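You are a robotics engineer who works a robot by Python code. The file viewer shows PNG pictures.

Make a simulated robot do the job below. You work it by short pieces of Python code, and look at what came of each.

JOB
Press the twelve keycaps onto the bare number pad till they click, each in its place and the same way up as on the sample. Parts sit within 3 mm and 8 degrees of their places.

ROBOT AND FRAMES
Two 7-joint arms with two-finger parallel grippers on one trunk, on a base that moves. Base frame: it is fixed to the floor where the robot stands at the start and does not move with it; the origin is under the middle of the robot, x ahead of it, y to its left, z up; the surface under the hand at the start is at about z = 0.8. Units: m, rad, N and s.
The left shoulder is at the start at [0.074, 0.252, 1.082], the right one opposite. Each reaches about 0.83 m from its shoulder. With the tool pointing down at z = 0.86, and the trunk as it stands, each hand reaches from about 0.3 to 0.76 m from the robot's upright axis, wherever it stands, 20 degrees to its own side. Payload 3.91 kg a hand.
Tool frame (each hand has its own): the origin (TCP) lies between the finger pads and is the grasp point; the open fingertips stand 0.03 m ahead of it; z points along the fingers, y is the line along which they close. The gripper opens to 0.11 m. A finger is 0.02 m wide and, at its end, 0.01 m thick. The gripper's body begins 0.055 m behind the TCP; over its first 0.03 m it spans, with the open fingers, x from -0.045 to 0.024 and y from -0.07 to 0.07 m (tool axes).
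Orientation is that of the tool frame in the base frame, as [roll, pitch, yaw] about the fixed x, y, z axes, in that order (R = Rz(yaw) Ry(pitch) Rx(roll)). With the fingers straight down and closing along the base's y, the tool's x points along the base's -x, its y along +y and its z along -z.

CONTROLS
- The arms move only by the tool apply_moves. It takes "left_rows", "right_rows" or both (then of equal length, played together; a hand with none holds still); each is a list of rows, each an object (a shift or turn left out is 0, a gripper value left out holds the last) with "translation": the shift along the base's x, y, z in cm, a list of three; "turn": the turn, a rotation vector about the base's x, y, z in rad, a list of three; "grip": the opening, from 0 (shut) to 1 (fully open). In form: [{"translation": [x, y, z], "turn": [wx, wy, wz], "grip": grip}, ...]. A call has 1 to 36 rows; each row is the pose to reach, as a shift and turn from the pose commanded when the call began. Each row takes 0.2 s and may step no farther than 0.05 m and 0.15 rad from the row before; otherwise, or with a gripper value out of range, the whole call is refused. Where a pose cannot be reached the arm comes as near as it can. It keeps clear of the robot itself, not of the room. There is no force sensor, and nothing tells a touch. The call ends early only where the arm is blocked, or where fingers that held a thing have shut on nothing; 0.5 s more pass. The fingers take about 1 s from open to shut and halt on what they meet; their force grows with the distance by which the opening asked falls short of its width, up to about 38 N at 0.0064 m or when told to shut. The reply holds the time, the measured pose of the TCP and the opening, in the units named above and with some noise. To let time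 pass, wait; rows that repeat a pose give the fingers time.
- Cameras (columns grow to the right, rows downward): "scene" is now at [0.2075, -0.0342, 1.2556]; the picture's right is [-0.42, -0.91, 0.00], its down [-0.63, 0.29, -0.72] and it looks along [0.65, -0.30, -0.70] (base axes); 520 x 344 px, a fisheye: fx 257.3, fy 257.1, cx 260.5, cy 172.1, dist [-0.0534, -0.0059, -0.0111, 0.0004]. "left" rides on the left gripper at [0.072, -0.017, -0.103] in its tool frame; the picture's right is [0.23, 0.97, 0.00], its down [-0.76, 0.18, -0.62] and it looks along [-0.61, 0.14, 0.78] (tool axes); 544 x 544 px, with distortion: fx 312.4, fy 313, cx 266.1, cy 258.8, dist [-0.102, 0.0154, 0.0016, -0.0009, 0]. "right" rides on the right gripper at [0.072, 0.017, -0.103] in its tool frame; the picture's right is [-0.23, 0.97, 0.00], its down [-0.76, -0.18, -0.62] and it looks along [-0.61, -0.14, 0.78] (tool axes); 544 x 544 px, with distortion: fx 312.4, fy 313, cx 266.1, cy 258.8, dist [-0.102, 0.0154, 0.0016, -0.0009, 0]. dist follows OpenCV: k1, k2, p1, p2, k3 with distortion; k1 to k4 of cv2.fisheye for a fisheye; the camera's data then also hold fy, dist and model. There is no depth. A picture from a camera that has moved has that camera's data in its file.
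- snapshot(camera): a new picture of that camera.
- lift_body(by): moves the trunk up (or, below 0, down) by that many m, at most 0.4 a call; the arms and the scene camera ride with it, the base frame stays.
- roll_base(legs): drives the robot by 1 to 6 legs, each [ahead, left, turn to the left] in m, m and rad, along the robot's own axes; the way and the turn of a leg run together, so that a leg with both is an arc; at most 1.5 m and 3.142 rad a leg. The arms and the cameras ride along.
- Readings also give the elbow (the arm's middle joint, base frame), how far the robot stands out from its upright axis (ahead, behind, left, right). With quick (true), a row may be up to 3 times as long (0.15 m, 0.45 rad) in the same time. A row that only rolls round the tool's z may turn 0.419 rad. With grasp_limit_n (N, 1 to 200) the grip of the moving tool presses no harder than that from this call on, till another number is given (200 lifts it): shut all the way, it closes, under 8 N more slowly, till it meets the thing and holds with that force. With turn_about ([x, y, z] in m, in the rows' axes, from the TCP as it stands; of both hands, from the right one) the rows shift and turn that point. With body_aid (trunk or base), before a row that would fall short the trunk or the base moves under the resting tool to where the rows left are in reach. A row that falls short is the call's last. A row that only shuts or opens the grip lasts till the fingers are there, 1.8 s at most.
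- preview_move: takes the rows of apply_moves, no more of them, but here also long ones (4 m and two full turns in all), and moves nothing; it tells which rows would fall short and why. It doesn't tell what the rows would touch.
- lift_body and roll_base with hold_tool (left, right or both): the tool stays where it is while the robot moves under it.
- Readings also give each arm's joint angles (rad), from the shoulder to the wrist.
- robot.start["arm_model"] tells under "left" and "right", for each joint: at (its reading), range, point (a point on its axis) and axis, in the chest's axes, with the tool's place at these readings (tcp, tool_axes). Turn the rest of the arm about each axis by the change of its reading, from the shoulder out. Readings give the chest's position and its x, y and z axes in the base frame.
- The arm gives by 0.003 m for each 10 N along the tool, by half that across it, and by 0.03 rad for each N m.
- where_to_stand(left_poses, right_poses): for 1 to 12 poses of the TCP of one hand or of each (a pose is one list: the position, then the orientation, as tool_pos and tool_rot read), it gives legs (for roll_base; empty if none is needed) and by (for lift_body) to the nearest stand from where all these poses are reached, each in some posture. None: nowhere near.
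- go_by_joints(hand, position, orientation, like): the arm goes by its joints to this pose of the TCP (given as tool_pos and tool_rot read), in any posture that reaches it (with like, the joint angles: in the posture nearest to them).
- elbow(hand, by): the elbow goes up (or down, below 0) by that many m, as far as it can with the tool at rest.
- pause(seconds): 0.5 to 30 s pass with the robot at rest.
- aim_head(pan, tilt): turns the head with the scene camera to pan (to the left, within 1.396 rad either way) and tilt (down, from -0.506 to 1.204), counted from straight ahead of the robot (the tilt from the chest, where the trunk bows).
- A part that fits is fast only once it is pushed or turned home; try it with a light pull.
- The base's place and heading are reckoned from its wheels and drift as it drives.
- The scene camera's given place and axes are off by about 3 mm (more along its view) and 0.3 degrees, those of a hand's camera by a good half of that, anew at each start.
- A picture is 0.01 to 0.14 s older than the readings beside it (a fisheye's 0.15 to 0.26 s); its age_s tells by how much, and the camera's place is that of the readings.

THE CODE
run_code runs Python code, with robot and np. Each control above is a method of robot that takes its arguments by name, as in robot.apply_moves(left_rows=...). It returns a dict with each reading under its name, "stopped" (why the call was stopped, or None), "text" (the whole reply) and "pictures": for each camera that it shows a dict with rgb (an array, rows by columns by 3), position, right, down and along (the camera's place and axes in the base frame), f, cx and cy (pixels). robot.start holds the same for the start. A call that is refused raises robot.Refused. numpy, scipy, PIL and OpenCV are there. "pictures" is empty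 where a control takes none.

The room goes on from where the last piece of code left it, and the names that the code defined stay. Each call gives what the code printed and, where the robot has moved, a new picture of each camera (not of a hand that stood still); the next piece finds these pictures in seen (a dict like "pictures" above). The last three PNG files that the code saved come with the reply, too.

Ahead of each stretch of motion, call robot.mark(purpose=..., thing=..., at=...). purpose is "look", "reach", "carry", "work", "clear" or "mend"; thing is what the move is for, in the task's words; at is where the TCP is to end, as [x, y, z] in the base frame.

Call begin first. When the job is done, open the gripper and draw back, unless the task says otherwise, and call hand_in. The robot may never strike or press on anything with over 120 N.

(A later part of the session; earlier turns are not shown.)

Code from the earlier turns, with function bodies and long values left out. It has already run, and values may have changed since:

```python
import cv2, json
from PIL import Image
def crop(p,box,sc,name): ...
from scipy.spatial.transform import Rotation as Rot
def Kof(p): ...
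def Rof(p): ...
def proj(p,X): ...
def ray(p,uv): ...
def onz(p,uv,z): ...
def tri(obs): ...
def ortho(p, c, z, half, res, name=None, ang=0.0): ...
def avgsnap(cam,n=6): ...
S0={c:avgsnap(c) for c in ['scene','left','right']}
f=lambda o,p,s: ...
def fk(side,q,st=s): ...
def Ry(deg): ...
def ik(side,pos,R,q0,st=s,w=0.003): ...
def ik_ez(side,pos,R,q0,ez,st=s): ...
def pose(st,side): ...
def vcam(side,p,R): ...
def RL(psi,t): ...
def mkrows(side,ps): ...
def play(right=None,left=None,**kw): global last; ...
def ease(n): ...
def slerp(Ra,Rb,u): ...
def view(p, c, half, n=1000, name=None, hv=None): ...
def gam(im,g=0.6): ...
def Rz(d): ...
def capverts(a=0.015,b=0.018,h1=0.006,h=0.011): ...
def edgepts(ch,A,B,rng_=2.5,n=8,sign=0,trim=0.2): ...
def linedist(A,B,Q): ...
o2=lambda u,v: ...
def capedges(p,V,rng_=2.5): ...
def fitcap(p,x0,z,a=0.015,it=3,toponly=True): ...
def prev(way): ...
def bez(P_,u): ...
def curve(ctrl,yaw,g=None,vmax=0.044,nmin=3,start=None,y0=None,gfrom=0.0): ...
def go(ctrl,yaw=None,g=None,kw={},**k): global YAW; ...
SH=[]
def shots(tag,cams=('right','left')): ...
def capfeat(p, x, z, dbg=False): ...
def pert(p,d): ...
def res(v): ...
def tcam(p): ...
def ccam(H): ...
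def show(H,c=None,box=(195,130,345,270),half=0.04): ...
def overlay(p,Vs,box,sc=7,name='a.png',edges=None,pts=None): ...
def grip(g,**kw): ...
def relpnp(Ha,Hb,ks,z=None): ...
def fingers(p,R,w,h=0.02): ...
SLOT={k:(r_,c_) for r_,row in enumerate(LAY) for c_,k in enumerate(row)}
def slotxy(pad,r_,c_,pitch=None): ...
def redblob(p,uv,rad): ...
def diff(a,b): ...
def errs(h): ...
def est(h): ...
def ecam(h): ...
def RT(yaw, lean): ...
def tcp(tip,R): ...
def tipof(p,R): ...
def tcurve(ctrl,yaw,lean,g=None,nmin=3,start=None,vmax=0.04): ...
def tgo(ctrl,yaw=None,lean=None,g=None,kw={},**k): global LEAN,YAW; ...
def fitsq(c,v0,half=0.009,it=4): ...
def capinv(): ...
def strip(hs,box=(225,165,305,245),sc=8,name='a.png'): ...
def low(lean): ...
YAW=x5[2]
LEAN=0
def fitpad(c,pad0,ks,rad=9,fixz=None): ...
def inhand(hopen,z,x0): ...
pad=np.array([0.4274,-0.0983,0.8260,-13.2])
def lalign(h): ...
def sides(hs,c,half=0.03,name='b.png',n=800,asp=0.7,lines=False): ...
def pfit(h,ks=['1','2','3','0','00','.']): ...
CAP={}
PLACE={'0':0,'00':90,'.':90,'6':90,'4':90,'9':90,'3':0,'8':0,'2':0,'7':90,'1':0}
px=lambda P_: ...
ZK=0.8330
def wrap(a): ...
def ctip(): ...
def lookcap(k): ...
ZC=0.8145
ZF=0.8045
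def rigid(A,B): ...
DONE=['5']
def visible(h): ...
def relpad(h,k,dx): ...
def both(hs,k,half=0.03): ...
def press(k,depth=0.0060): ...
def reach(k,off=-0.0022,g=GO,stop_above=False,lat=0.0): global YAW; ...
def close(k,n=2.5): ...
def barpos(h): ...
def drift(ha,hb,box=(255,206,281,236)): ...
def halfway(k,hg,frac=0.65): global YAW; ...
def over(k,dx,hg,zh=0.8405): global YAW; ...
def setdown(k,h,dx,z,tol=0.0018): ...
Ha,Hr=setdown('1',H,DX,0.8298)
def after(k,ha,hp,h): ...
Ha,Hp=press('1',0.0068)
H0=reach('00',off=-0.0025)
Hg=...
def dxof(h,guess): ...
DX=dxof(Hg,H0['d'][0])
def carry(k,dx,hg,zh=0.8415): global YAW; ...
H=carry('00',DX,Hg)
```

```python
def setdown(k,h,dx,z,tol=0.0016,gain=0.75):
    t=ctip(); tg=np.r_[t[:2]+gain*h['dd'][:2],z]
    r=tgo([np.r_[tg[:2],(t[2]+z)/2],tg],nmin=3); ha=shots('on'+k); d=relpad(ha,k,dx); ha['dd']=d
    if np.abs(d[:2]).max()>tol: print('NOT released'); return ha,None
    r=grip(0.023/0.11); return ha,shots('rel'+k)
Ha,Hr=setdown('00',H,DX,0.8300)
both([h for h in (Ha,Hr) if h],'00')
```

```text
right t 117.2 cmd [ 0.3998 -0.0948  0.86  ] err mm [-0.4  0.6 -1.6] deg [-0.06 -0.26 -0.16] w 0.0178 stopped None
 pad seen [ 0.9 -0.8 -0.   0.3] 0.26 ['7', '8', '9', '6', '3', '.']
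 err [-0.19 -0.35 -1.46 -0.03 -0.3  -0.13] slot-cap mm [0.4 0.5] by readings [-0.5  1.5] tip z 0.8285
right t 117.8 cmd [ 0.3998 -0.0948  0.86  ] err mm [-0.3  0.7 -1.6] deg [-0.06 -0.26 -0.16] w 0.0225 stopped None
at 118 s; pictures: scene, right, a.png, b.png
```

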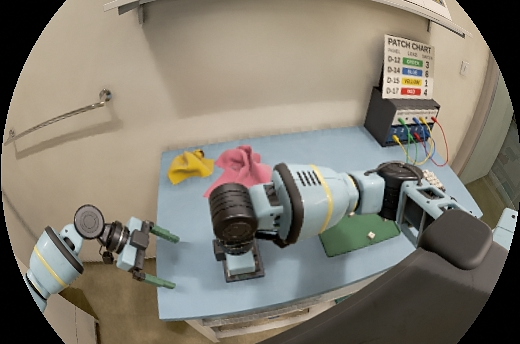

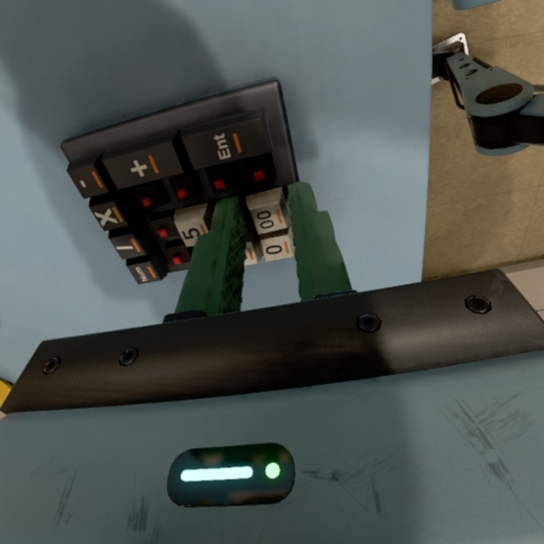

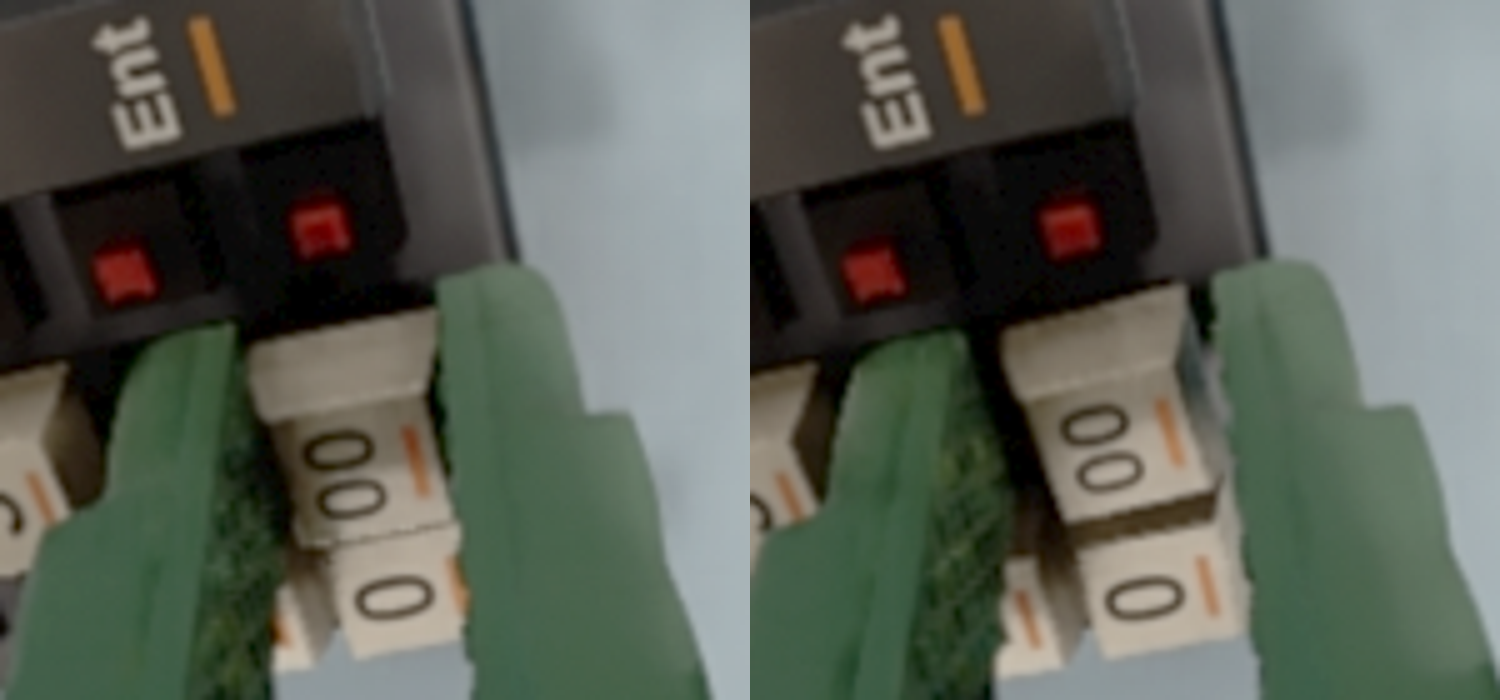

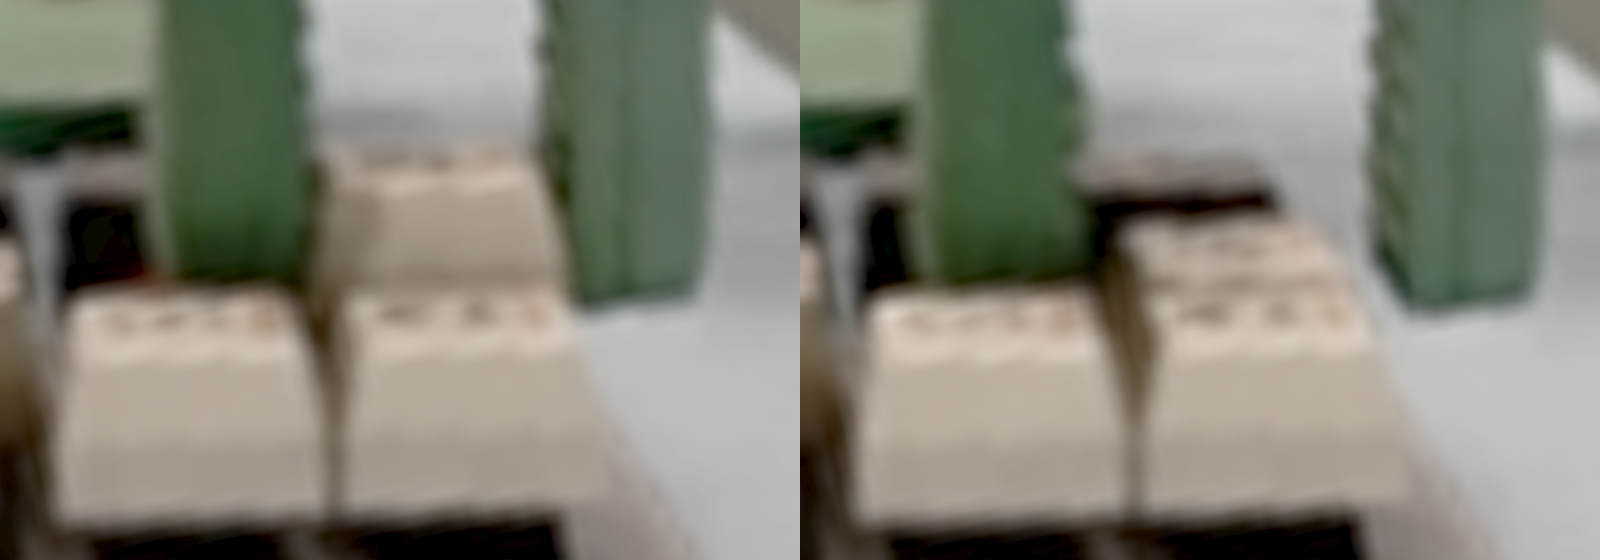

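```python
def trap(n):
    v=np.minimum(1,np.minimum(np.arange(n)+0.5,n-np.arange(n)-0.5)/min(4,n/2)); return np.cumsum(v)/v.sum()
def tcurve(ctrl,yaw,lean,g=None,nmin=3,start=None,vmax=0.04):
    ta,y0,l0=(ctip(),YAW,LEAN) if start is None else start
    for n in range(nmin,37):
        us=np.r_[0,0.6*ease(n)+0.4*np.arange(1,n+1)/n]
        Rs=[RT(y0+(yaw-y0)*u,l0+(lean-l0)*u) for u in np.r_[0,trap(n)]]; ps=np.array([tcp(bez([ta]+list(ctrl),u),R) for u,R in zip(us,Rs)])
        if np.linalg.norm(np.diff(ps,axis=0),axis=1).max()<=vmax and max(Rot.from_matrix(b@a.T).magnitude() for a,b in zip(Rs[:-1],Rs[1:]))<=0.148: break
    return [(p,R,g) for p,R in zip(ps[1:],Rs[1:])]
def press(k,hon,dx,depth=0.0068):
    t=ctip(); tp=t+hon['dd']*[0.7,0.7,0]+Rz(YAW)@[dx,0,0]; tp[2]=0.840; R=RT(YAW,0)
    robot.mark(purpose='work',thing='keycap '+k,at=[float(tp[0]),float(tp[1]),ZK+0.03])
    rows=tcurve([np.r_[t[:2],0.8395],tp],YAW,0,nmin=2); rows+=[(rows[-1][0],R,0.0)]
    r=play(right=rows,grasp_limit_n=20); ha=shots('prepress'+k)
    if k not in DONE: DONE.append(k)
    d=relpad(ha,k,0); tq=tp[:2]+0.7*np.clip(d[:2],-0.002,0.002)
    r=tgo([np.r_[tq,0.836],np.r_[tq,ZK-depth]],nmin=4); hp=shots('press'+k); relpad(hp,k,0)
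    return ha,hp
Hb,Hp=press('00',Ha,DX)
H0=reach('6',off=0.0018)
after('00',Hb,Hp,H0)
def trygrip(k,want):
    global Hg,DX
    if abs(H0['d'][1])<0.003 and abs(H0['d'][0]-want)<0.0025 and H0['d'][2]>-0.0009:
        Hg=close(k); strip([H0,Hg],sc=8); print(errs(Hg).mean(0).round(2)); DX=dxof(Hg,H0['d'][0])
    else: print('not closed')
trygrip('6',-0.002)
```

```text
right t 119.4 cmd [ 0.4005 -0.0926  0.87  ] err mm [-0.5 -0.   0.6] deg [ 0.02 -0.39 -0.1 ] w 0.0003 stopped None
 pad seen [ 0.5 -0.9  0.7 -0.1] 0.45 ['7', '8', '9', '4', '6', '3', '.']
 err [-0.94  0.   -0.23 -0.02 -0.35 -0.1 ] slot-cap mm [ 0.4 -0. ] by readings [-0.1  0.8] tip z 0.8398
right t 120.4 cmd [ 0.4008 -0.0926  0.8562] err mm [ 0.8 -0.2  7.3] deg [-0.09 -0.37 -0.1 ] w 0.0003 stopped None
 pad seen [ 1.6 -0.3  1.1  0.2] 0.25 ['7', '8', '9', '6', '3', '.']
 err [-0.37  0.8   7.   -0.09 -0.4  -0.09] slot-cap mm [ 0.6 -0.3] by readings [-1.  0.] tip z 0.8332
right t 127.1 cmd [ 0.3644 -0.526   0.8345] err mm [ 1.   0.1 -0.6] deg [ 0.01  0.09 -0.2 ] w 0.027 stopped None
err [ 0.98 -0.28 -0.2   0.01  0.15 -0.15] cap [  0.3639  -0.523  175.589    0.0151] 0.28 vs map [-0.6  1.2] cap-tip (ahead,left,floor) mm [-3.2 -1.6  0.2] q [0.96, 1.492, -1.026, 1.784, 1.403, -1.161, 1.936]
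right t 128.0 cmd [ 0.3644 -0.526   0.8345] err mm [ 1.   0.2 -0.7] deg [ 0.01  0.09 -0.2 ] w 0.0179 stopped None
[ 0.78 -0.17 -0.47 -0.02  0.17 -0.14]
 dx [-3.3 -2.9]
at 128 s; pictures: scene, right, c.png, b.png, a.png
```

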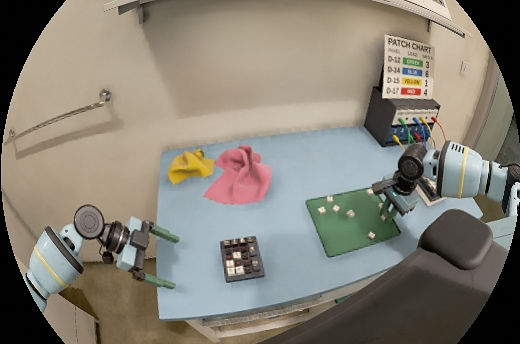

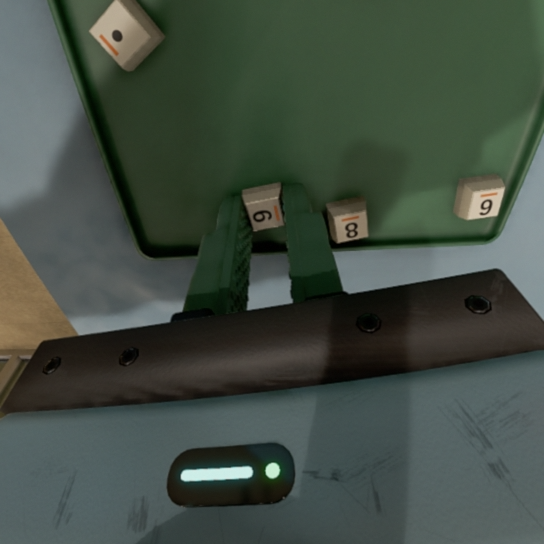

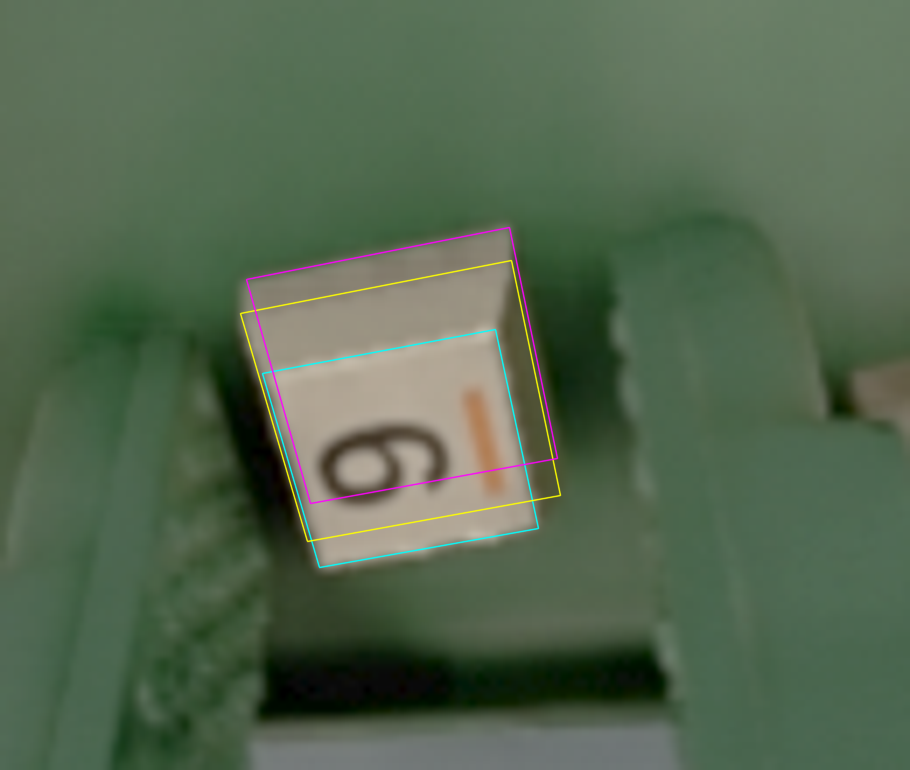

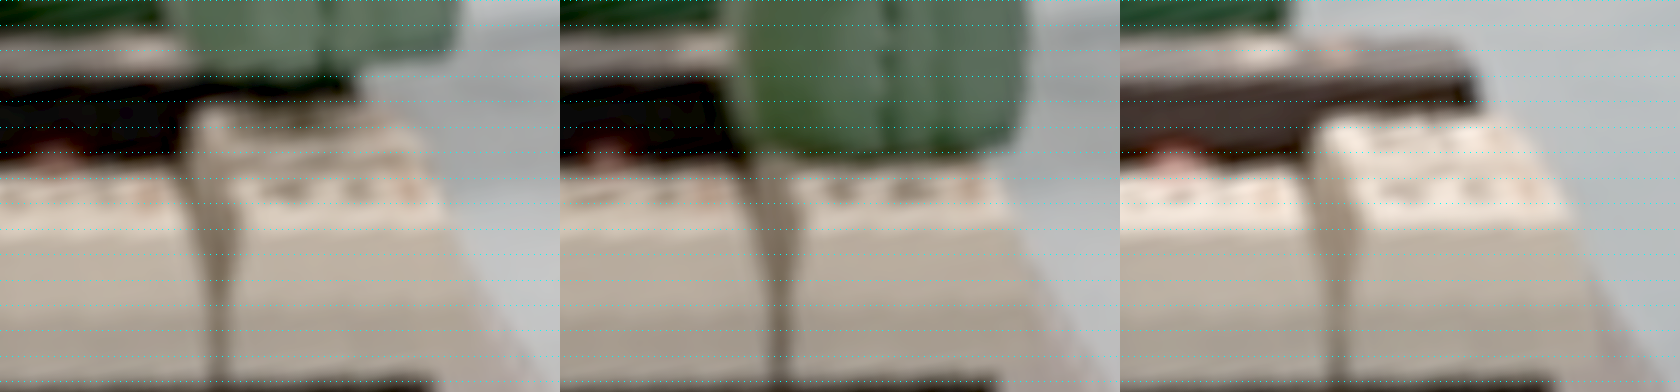

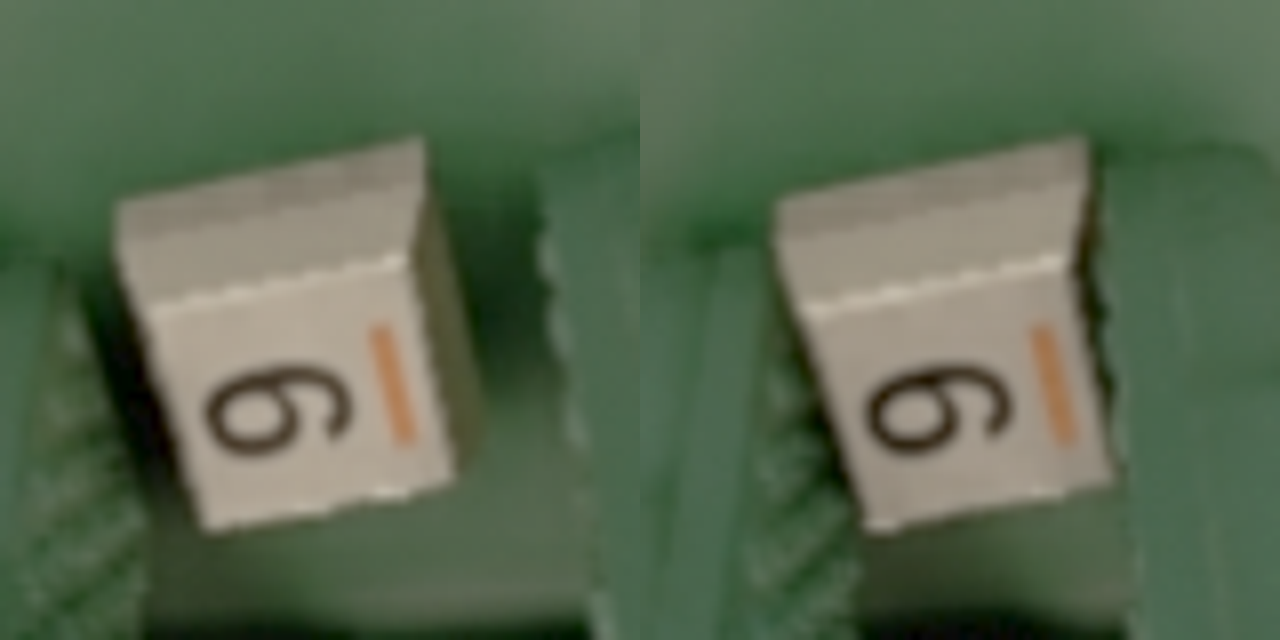

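```python
c=ecam(H0); x9,e=fitcap(ecam(Hg),CAP['9'],ZC,it=5); x8,e8=fitcap(ecam(Hg),CAP['8'],ZC,it=5); print(x9,e,CAP['9'],x8,e8,CAP['8'])
ims=[ortho(c,H0['x'][:2],ZC,0.009,0.00003,ang=np.radians(H0['x'][2])),ortho(ecam(Hg),x9[:2],ZC,0.009,0.00003,ang=np.radians(x9[2]))]
Image.fromarray(gam(np.hstack(ims))).save('a.png')
for im in ims:
    g=cv2.resize(im[60:540,140:460].mean(2),(32,24),interpolation=cv2.INTER_AREA); th_=(g.min()+np.median(g))/2+8
    print('\n'.join(''.join('#' if v<th_ else '.' for v in row) for row in g)); print()
_=ortho(S0['right'],(0.365,-0.80),0.833,0.05,0.0001,'b.png',np.radians(167))
```

```text
[  0.4649  -0.5453 -95.9488   0.0151] 0.13311738638975032 [  0.4649  -0.5461 -95.0045] [  0.4018  -0.5409 -92.4891   0.0149] 0.2986149672259106 [  0.4024  -0.542  -91.5303]
................................
................................
............#####...............
.......#############............
......#######.#######...........
.....#####.......#####..........
.....####.........#####.........
.....####.........#####.........
.....#####........#####.........
......######....#######.........
.......################.........
...................####.........
..................#####.........
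..................####..........
......#####.....#####...........
.......#############............
............###.................
................................
................................
................................
................................
................................
................................
................................

................................
................................
..........##########............
........##############..........
.......####.......###...........
......####......................
.....#####......................
.....#####....#####.............
.....#################..........
.....######.......#####.........
.....#####.........####.........
.....#####.........####.........
......####.........####.........
.......#####......#####.........
........#############...........
...........#######..............
................................
................................
................................
................................
................................
................................
................................
................................
at 128 s; pictures: a.png, b.png
```

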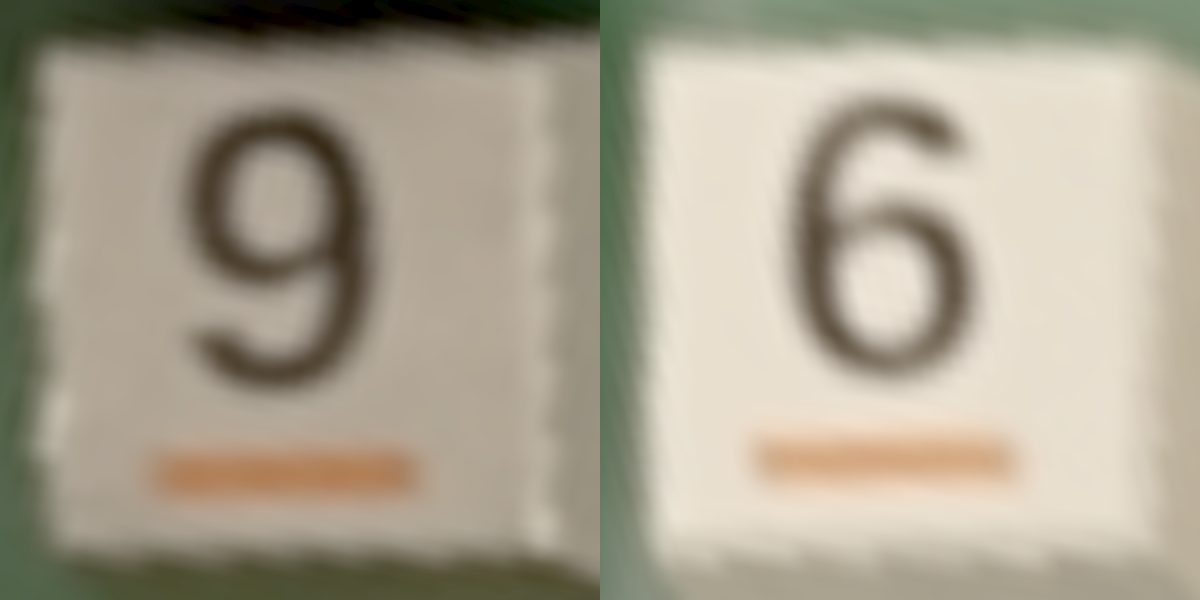

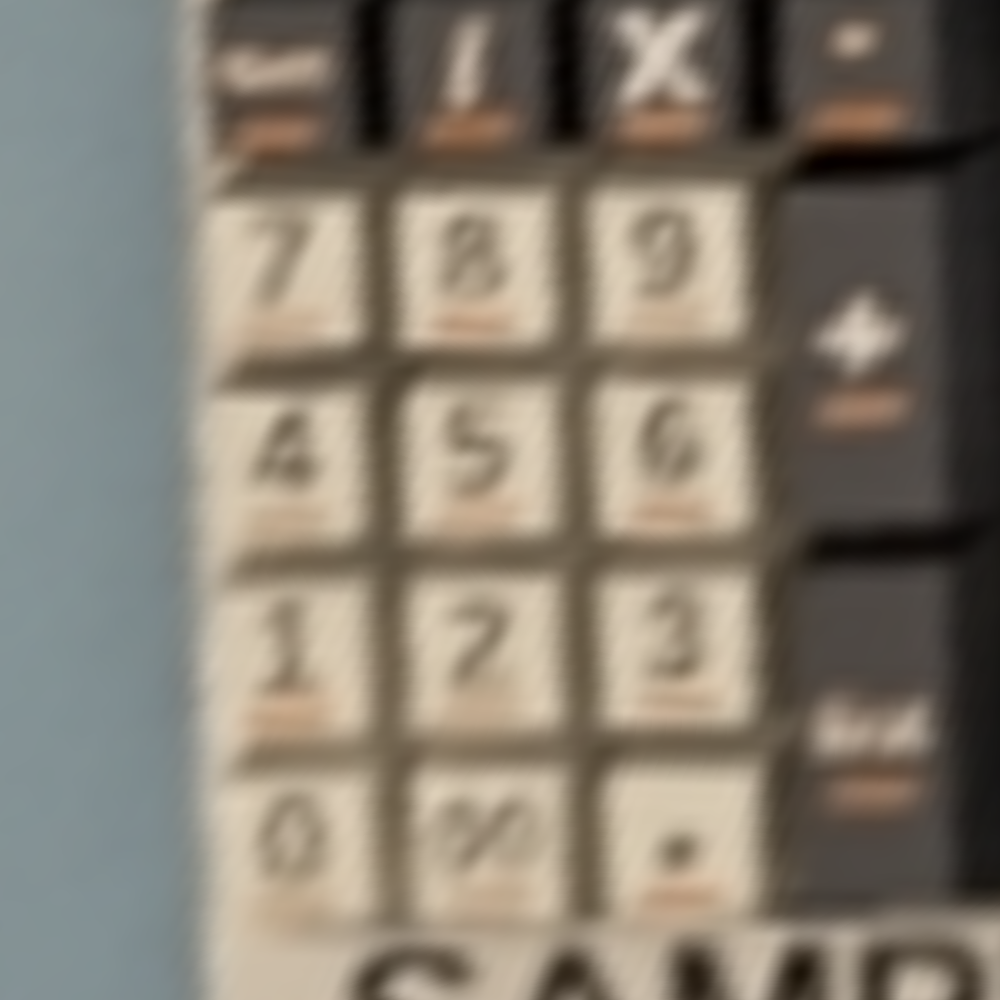

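```python
CAP['6'],CAP['9']=(CAP['9']+x9[:3])/2,CAP['6']; CAP['8']=(CAP['8']+x8[:3])/2
H=carry('9',DX,Hg); both([H],'9')
```

```text
right t 133.7 cmd [ 0.451  -0.1203  0.8715] err mm [ 1.5  0.7 -0.7] deg [ 0.04 -0.1   0.07] w 0.0177 stopped None
 drift (0.85, array([-1.15, -0.29]))
 pad seen [ 1.2 -0.6  0.1  0.4] 0.06 ['2', '3', '.']
 err [ 0.83  1.01  0.34  0.08 -0.09  0.08] slot-cap mm [ 0.9 -1.5] by readings [-0.4 -1.1] tip z 0.8418
at 134 s; pictures: scene, right, a.png, b.png
```

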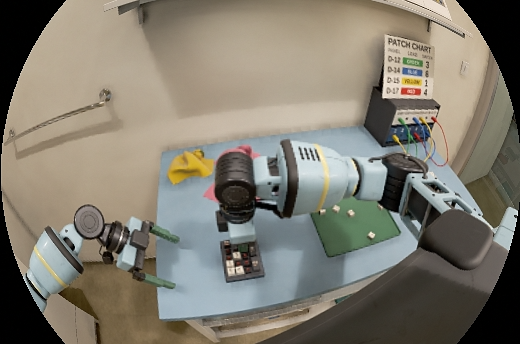

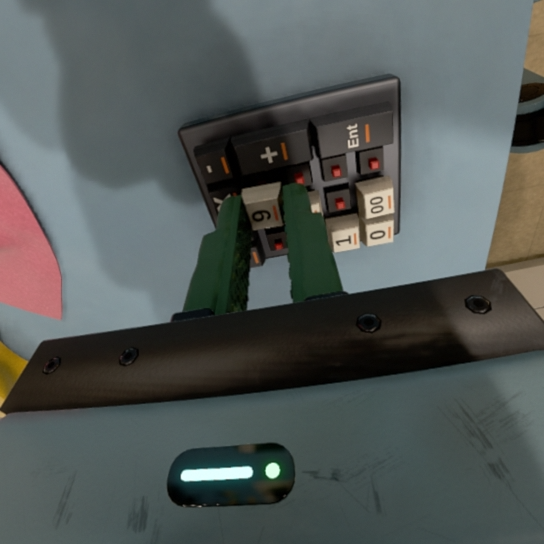

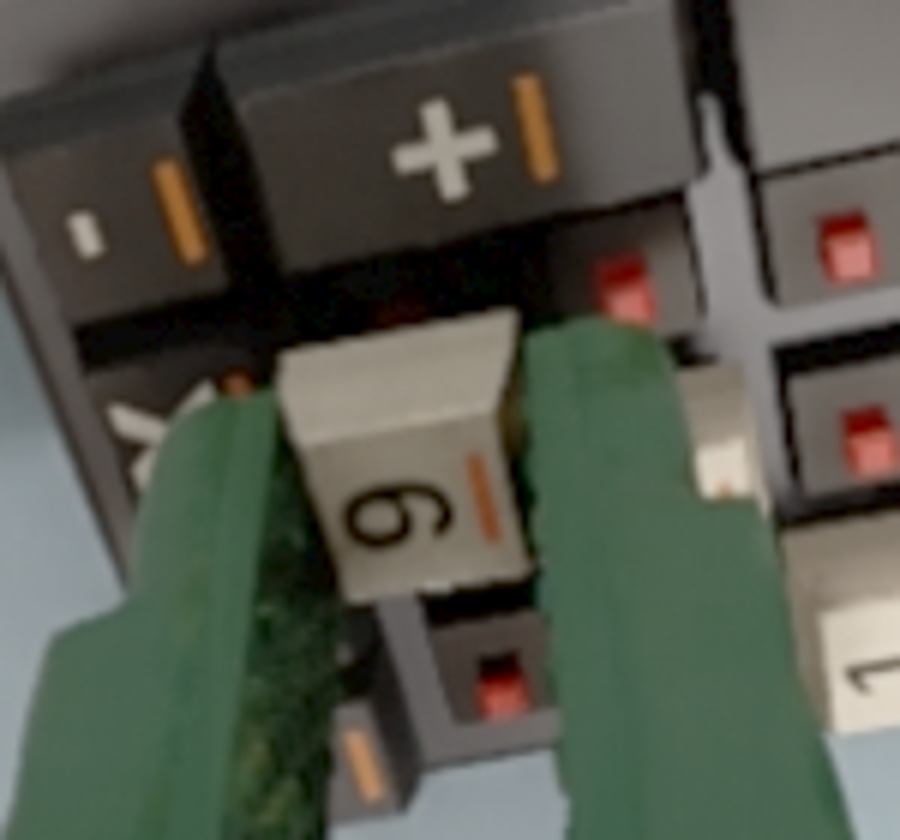

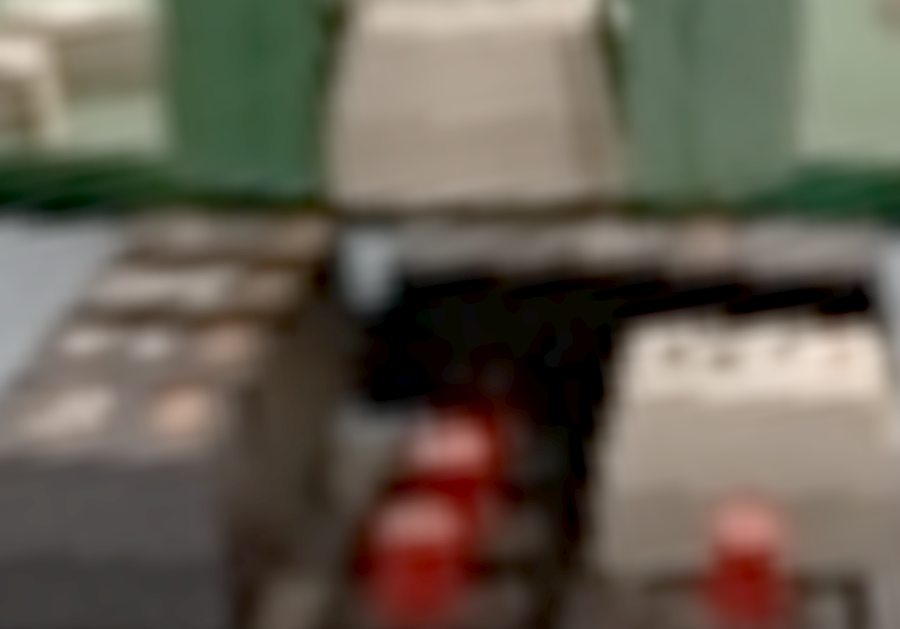

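```python
Ha,Hr=setdown('9',H,DX,0.8352,tol=0.0012)
both([h for h in (Ha,Hr) if h],'9')
```

```text
right t 134.7 cmd [ 0.4517 -0.1214  0.8652] err mm [-1.2  0.2  0.4] deg [ 0.04 -0.1   0.07] w 0.0177 stopped None
 pad seen [ 0.7 -1.   0.5 -0.1] 0.08 ['2', '3', '.']
 err [-0.6   0.12  0.17  0.01 -0.1   0.01] slot-cap mm [ 1. -0.] by readings [0.3 1. ] tip z 0.8354
right t 135.2 cmd [ 0.4517 -0.1214  0.8652] err mm [-1.3  0.3  0.3] deg [ 0.04 -0.1   0.07] w 0.0227 stopped None
at 135 s; pictures: scene, right, a.png, b.png
```

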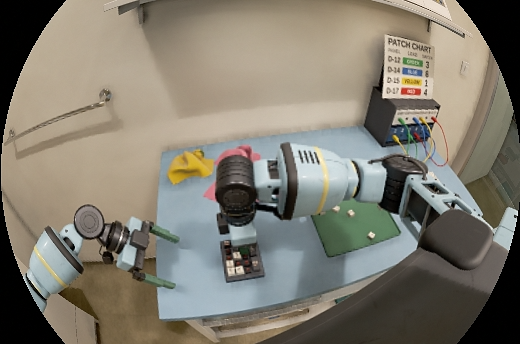

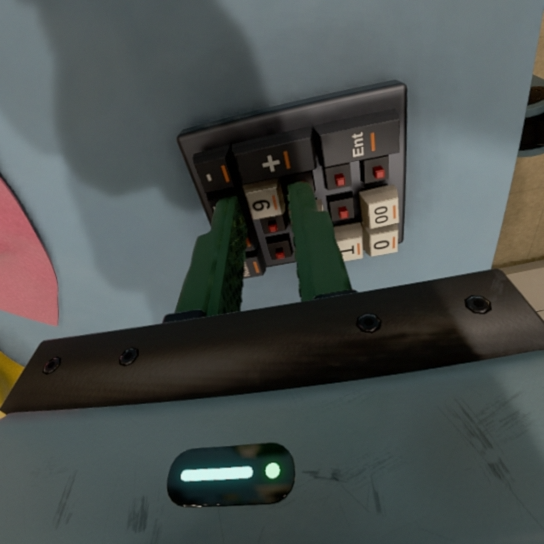

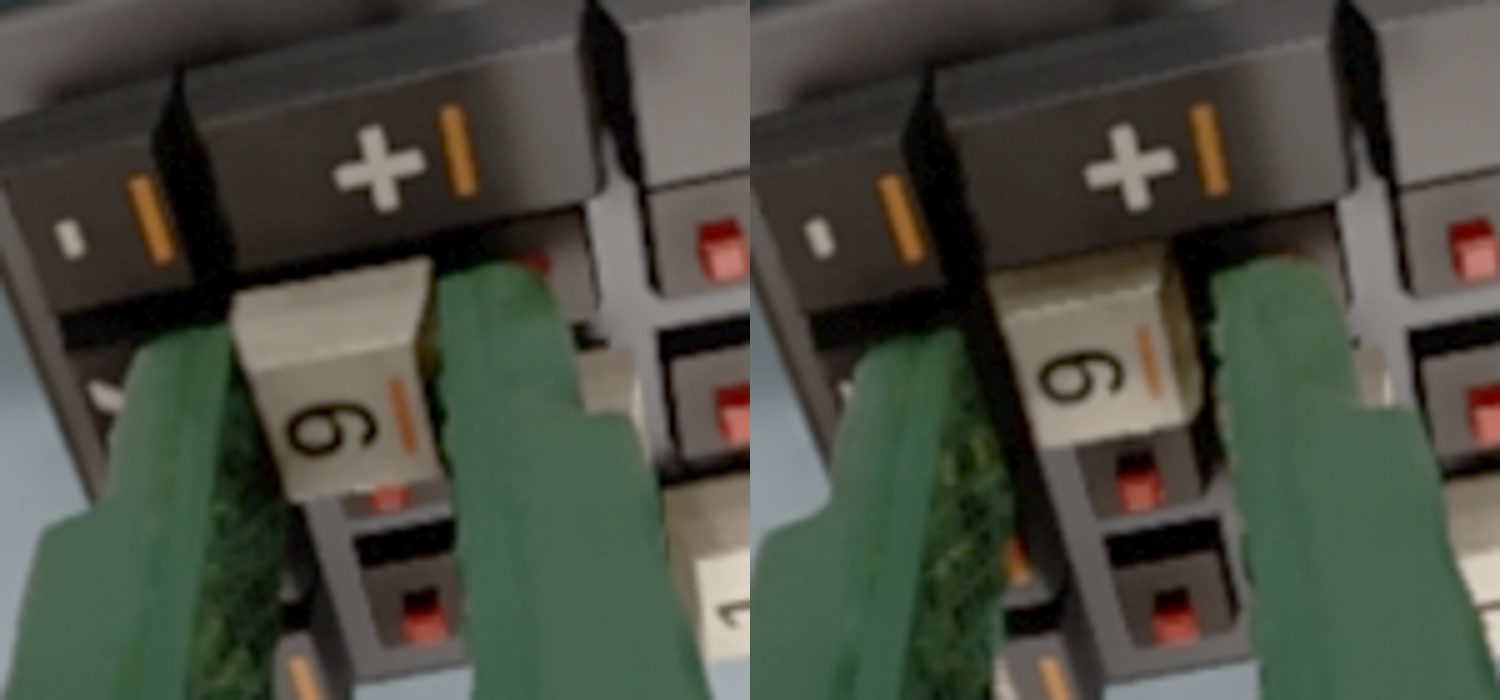

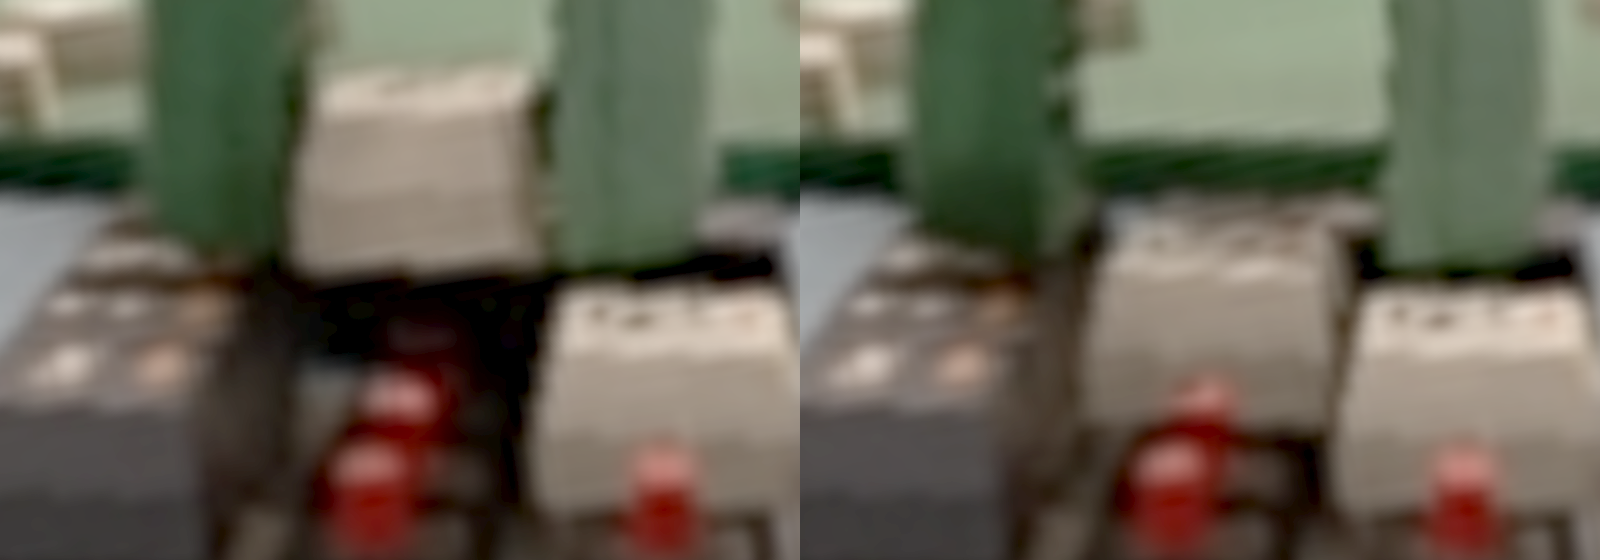

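```python
def away(k):
    r_,c_=SLOT[k]; occ=lambda a,b:(a<0 and b>=0) or (b>2 and a<4) or any(SLOT[j]==(a,b) for j in DONE)
    v=np.array([float(occ(r_+1,c_))-occ(r_-1,c_),float(occ(r_,c_+1))-occ(r_,c_-1),0]); return Rz(pad[3])@v*0.0012
def press(k,hon,dx,depth=0.0068):
    t=ctip(); sh=away(k); tp=t+hon['dd']*[0.7,0.7,0]+Rz(YAW)@[dx,0,0]+sh; tp[2]=0.840; R=RT(YAW,0)
    robot.mark(purpose='work',thing='keycap '+k,at=[float(tp[0]),float(tp[1]),ZK+0.03])
    rows=tcurve([np.r_[t[:2],0.8395],tp],YAW,0,nmin=2); rows+=[(rows[-1][0],R,0.0)]
    r=play(right=rows,grasp_limit_n=20); ha=shots('prepress'+k)
    assert r['right_gripper_width']<0.002
    if k not in DONE: DONE.append(k)
    d=relpad(ha,k,0)+sh; tq=tp[:2]+0.7*np.clip(d[:2],-0.002,0.002); print(' aim shift',(sh*1000).round(1))
    r=tgo([np.r_[tq,0.836],np.r_[tq,ZK-depth]],nmin=4); hp=shots('press'+k); relpad(hp,k,0)
    return ha,hp
Hb,Hp=press('9',Ha,DX)
H0=reach('6',off=0.0018,g=0.024/0.11,stop_above=True,lat=0.0005)
after('9',Hb,Hp,H0)
x=H0['x']; cc=x[:2]; rs=0.00008; im=gam(ortho(ecam(H0),cc,0.804,0.04,rs)).copy(); n=im.shape[0]
tg=np.r_[x[:2],ZF]+Rz(YAW)@[0.002,0.0005,0]
cv2.polylines(im,[px(capverts()[8:]@Rz(x[2]).T+[x[0],x[1],0])],True,(255,0,255),1)
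for V in fingers(tg,Ry(YAW),0.024): cv2.polylines(im,[px(V)],True,(0,255,255),1)
im2=gam(ortho(ecam(Hg),cc,0.804,0.04,rs)).copy()
for V in fingers(tg,Ry(YAW),0.024): cv2.polylines(im2,[px(V)],True,(0,255,255),1)
Image.fromarray(np.hstack([im,im2])).resize((1600,800)).save('a.png')
```

```text
right t 136.7 cmd [ 0.4508 -0.123   0.87  ] err mm [-0.8 -0.4 -1.3] deg [ 0.03 -0.1  -0.05] w 0.0 stopped None
 pad seen [ 0.6 -1.3  0.   0. ] 0.1 ['2', '3', '.']
 err [-0.31 -0.03 -0.59  0.04 -0.17 -0.06] slot-cap mm [ 0.8 -1.6] by readings [ 0.2 -0.3] tip z 0.8394
 aim shift [-0.9  1.4  0. ]
right t 137.7 cmd [ 0.4508 -0.1231  0.8562] err mm [0.8 2.  7.8] deg [ 0.18 -0.25 -0.05] w 0.0 stopped None
 pad seen [ 0.9 -0.5  0.2  0.1] 0.09 ['2', '3', '.']
 err [ 0.36  1.54  7.28  0.18 -0.28 -0.03] slot-cap mm [ 0.5 -2.3] by readings [-0.5 -1.8] tip z 0.8335
right t 142.1 cmd [ 0.4667 -0.5454  0.856 ] err mm [ 1.8 -0.2  0.5] deg [ 0.16  0.1  -0.12] w 0.0238 stopped None
err [ 0.84 -0.62  1.12  0.08  0.07 -0.07] cap [  0.465   -0.5456 -96.4043   0.0152] 0.28 vs map [0.1 0.1] cap-tip (ahead,left,floor) mm [ -2.6   0.1 -22.6] q [1.285, 1.229, -1.103, 1.393, 1.393, -1.375, 0.227]
at 142 s; pictures: scene, right, c.png, b.png, a.png
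```

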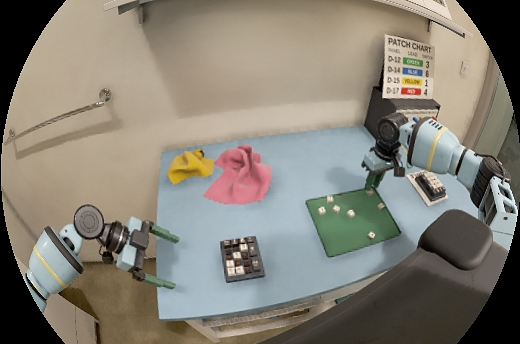

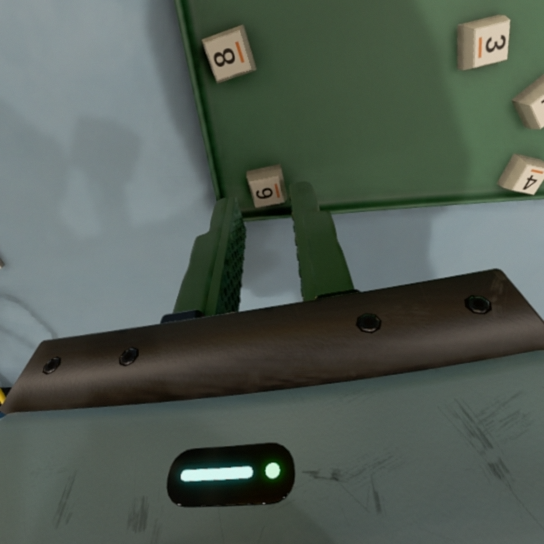

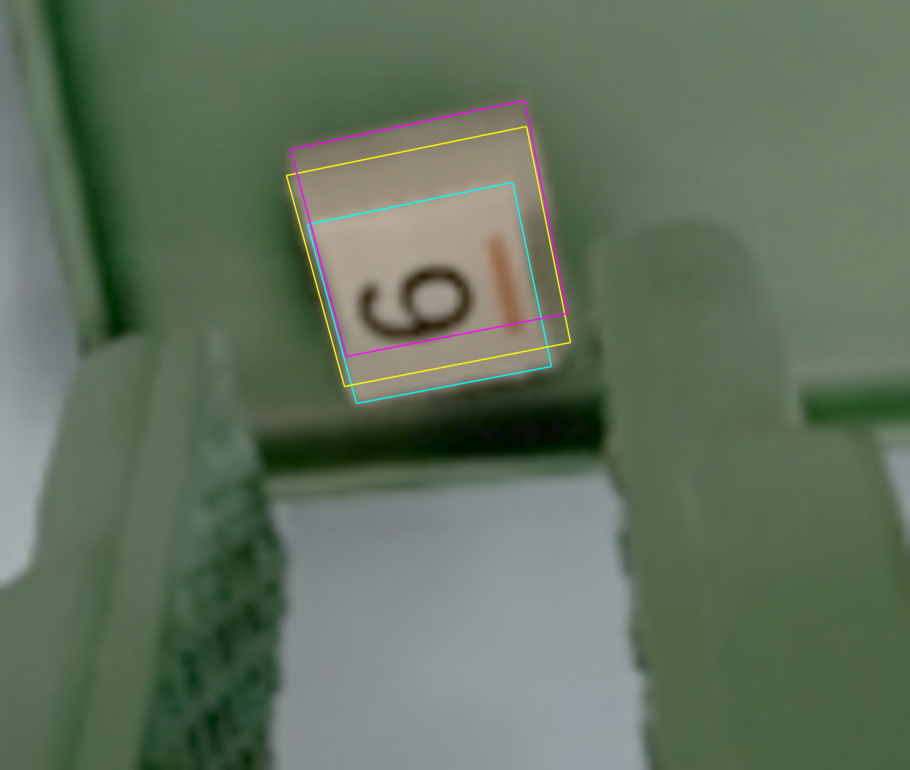

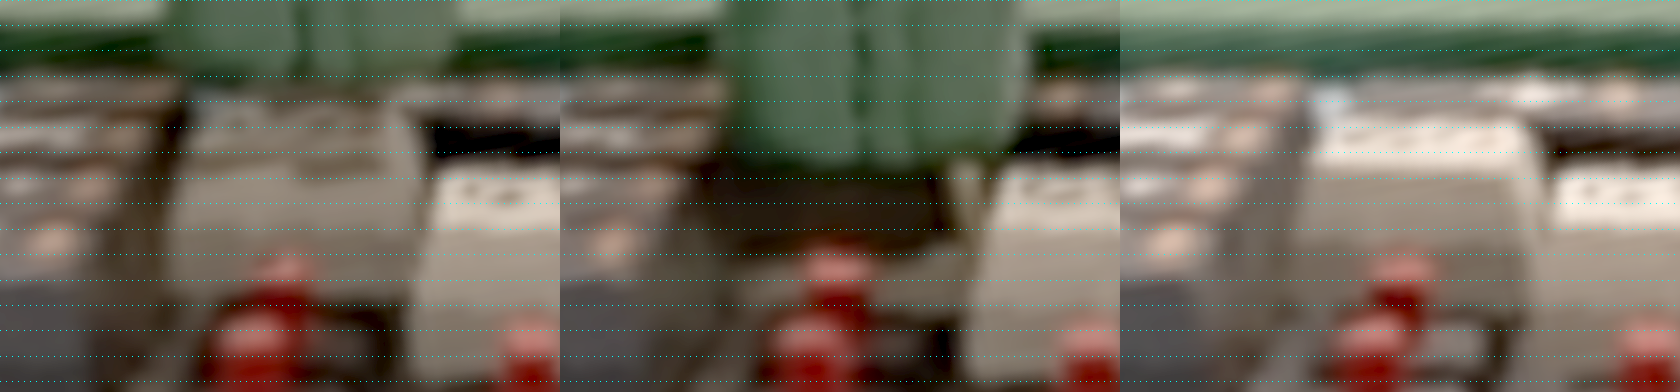

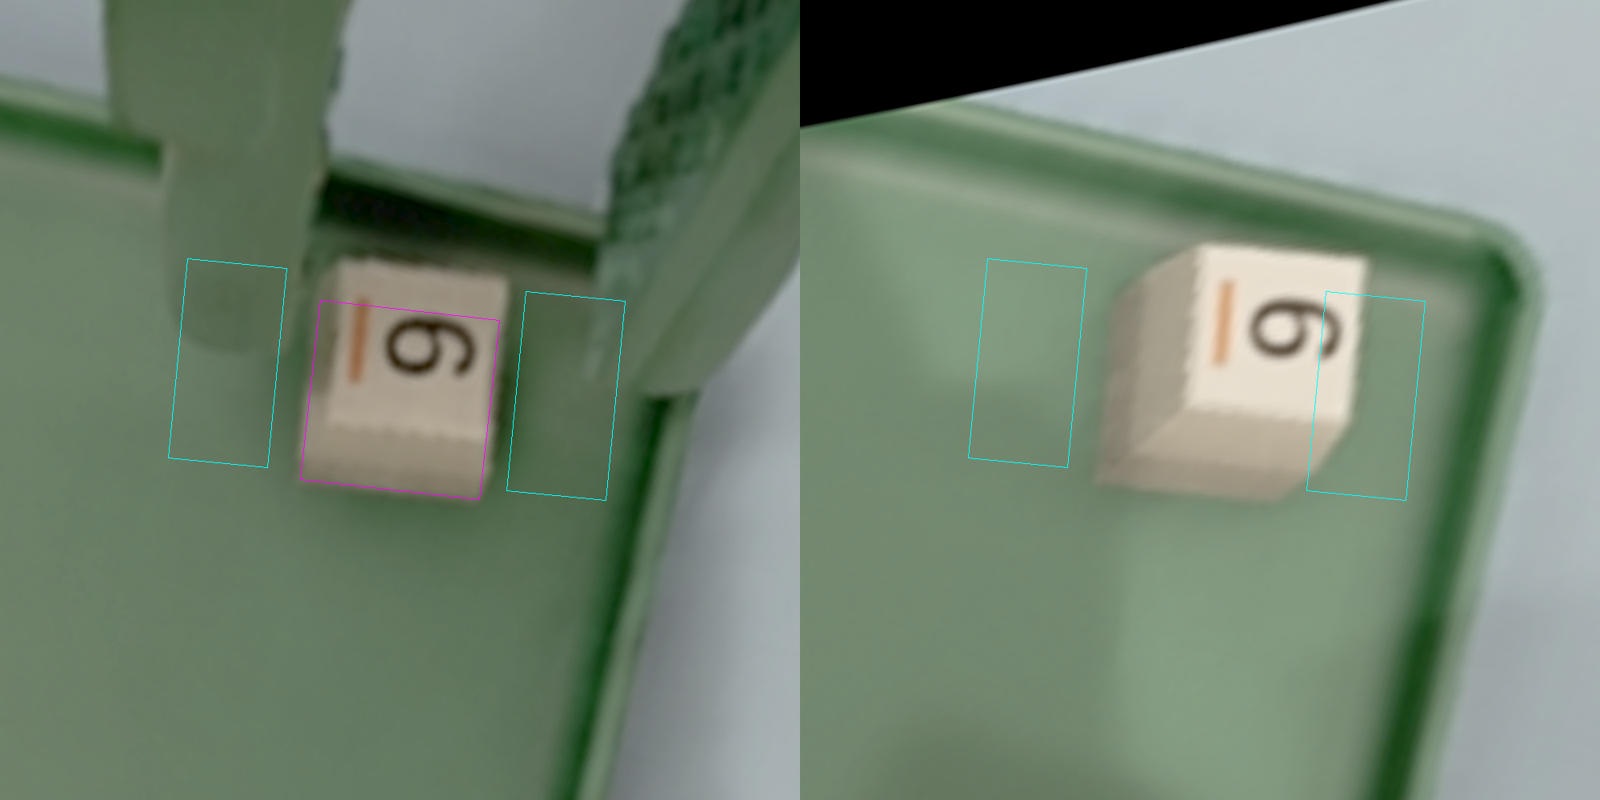

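```python
t=ctip(); tg=t+Rz(YAW)@[-0.0005,0.0009,0]; tg[2]=ZF
r=tgo([np.r_[tg[:2],0.818],tg],-6.0,nmin=5)
H0=lookcap('6'); trygrip('6',-0.002)
```

```text
right t 143.5 cmd [ 0.4663 -0.5445  0.8345] err mm [-0.   0.1 -0.6] deg [-0.09  0.01  0.12] w 0.0238 stopped None
err [-0.28 -0.86  0.16 -0.02  0.12  0.07] cap [  0.4648  -0.5457 -95.6093   0.015 ] 0.36 vs map [-0.1  0. ] cap-tip (ahead,left,floor) mm [-1.1 -0.5 -0.2] q [1.25, 1.21, -1.112, 1.368, 1.382, -1.332, 0.23]
right t 144.3 cmd [ 0.4663 -0.5445  0.8345] err mm [ 0.4  0.2 -0.4] deg [-0.09  0.01  0.12] w 0.0179 stopped None
[ 0.23 -0.44  0.28  0.    0.09  0.09]
 dx [-2. -2.]
at 144 s; pictures: scene, right, c.png, a.png
```

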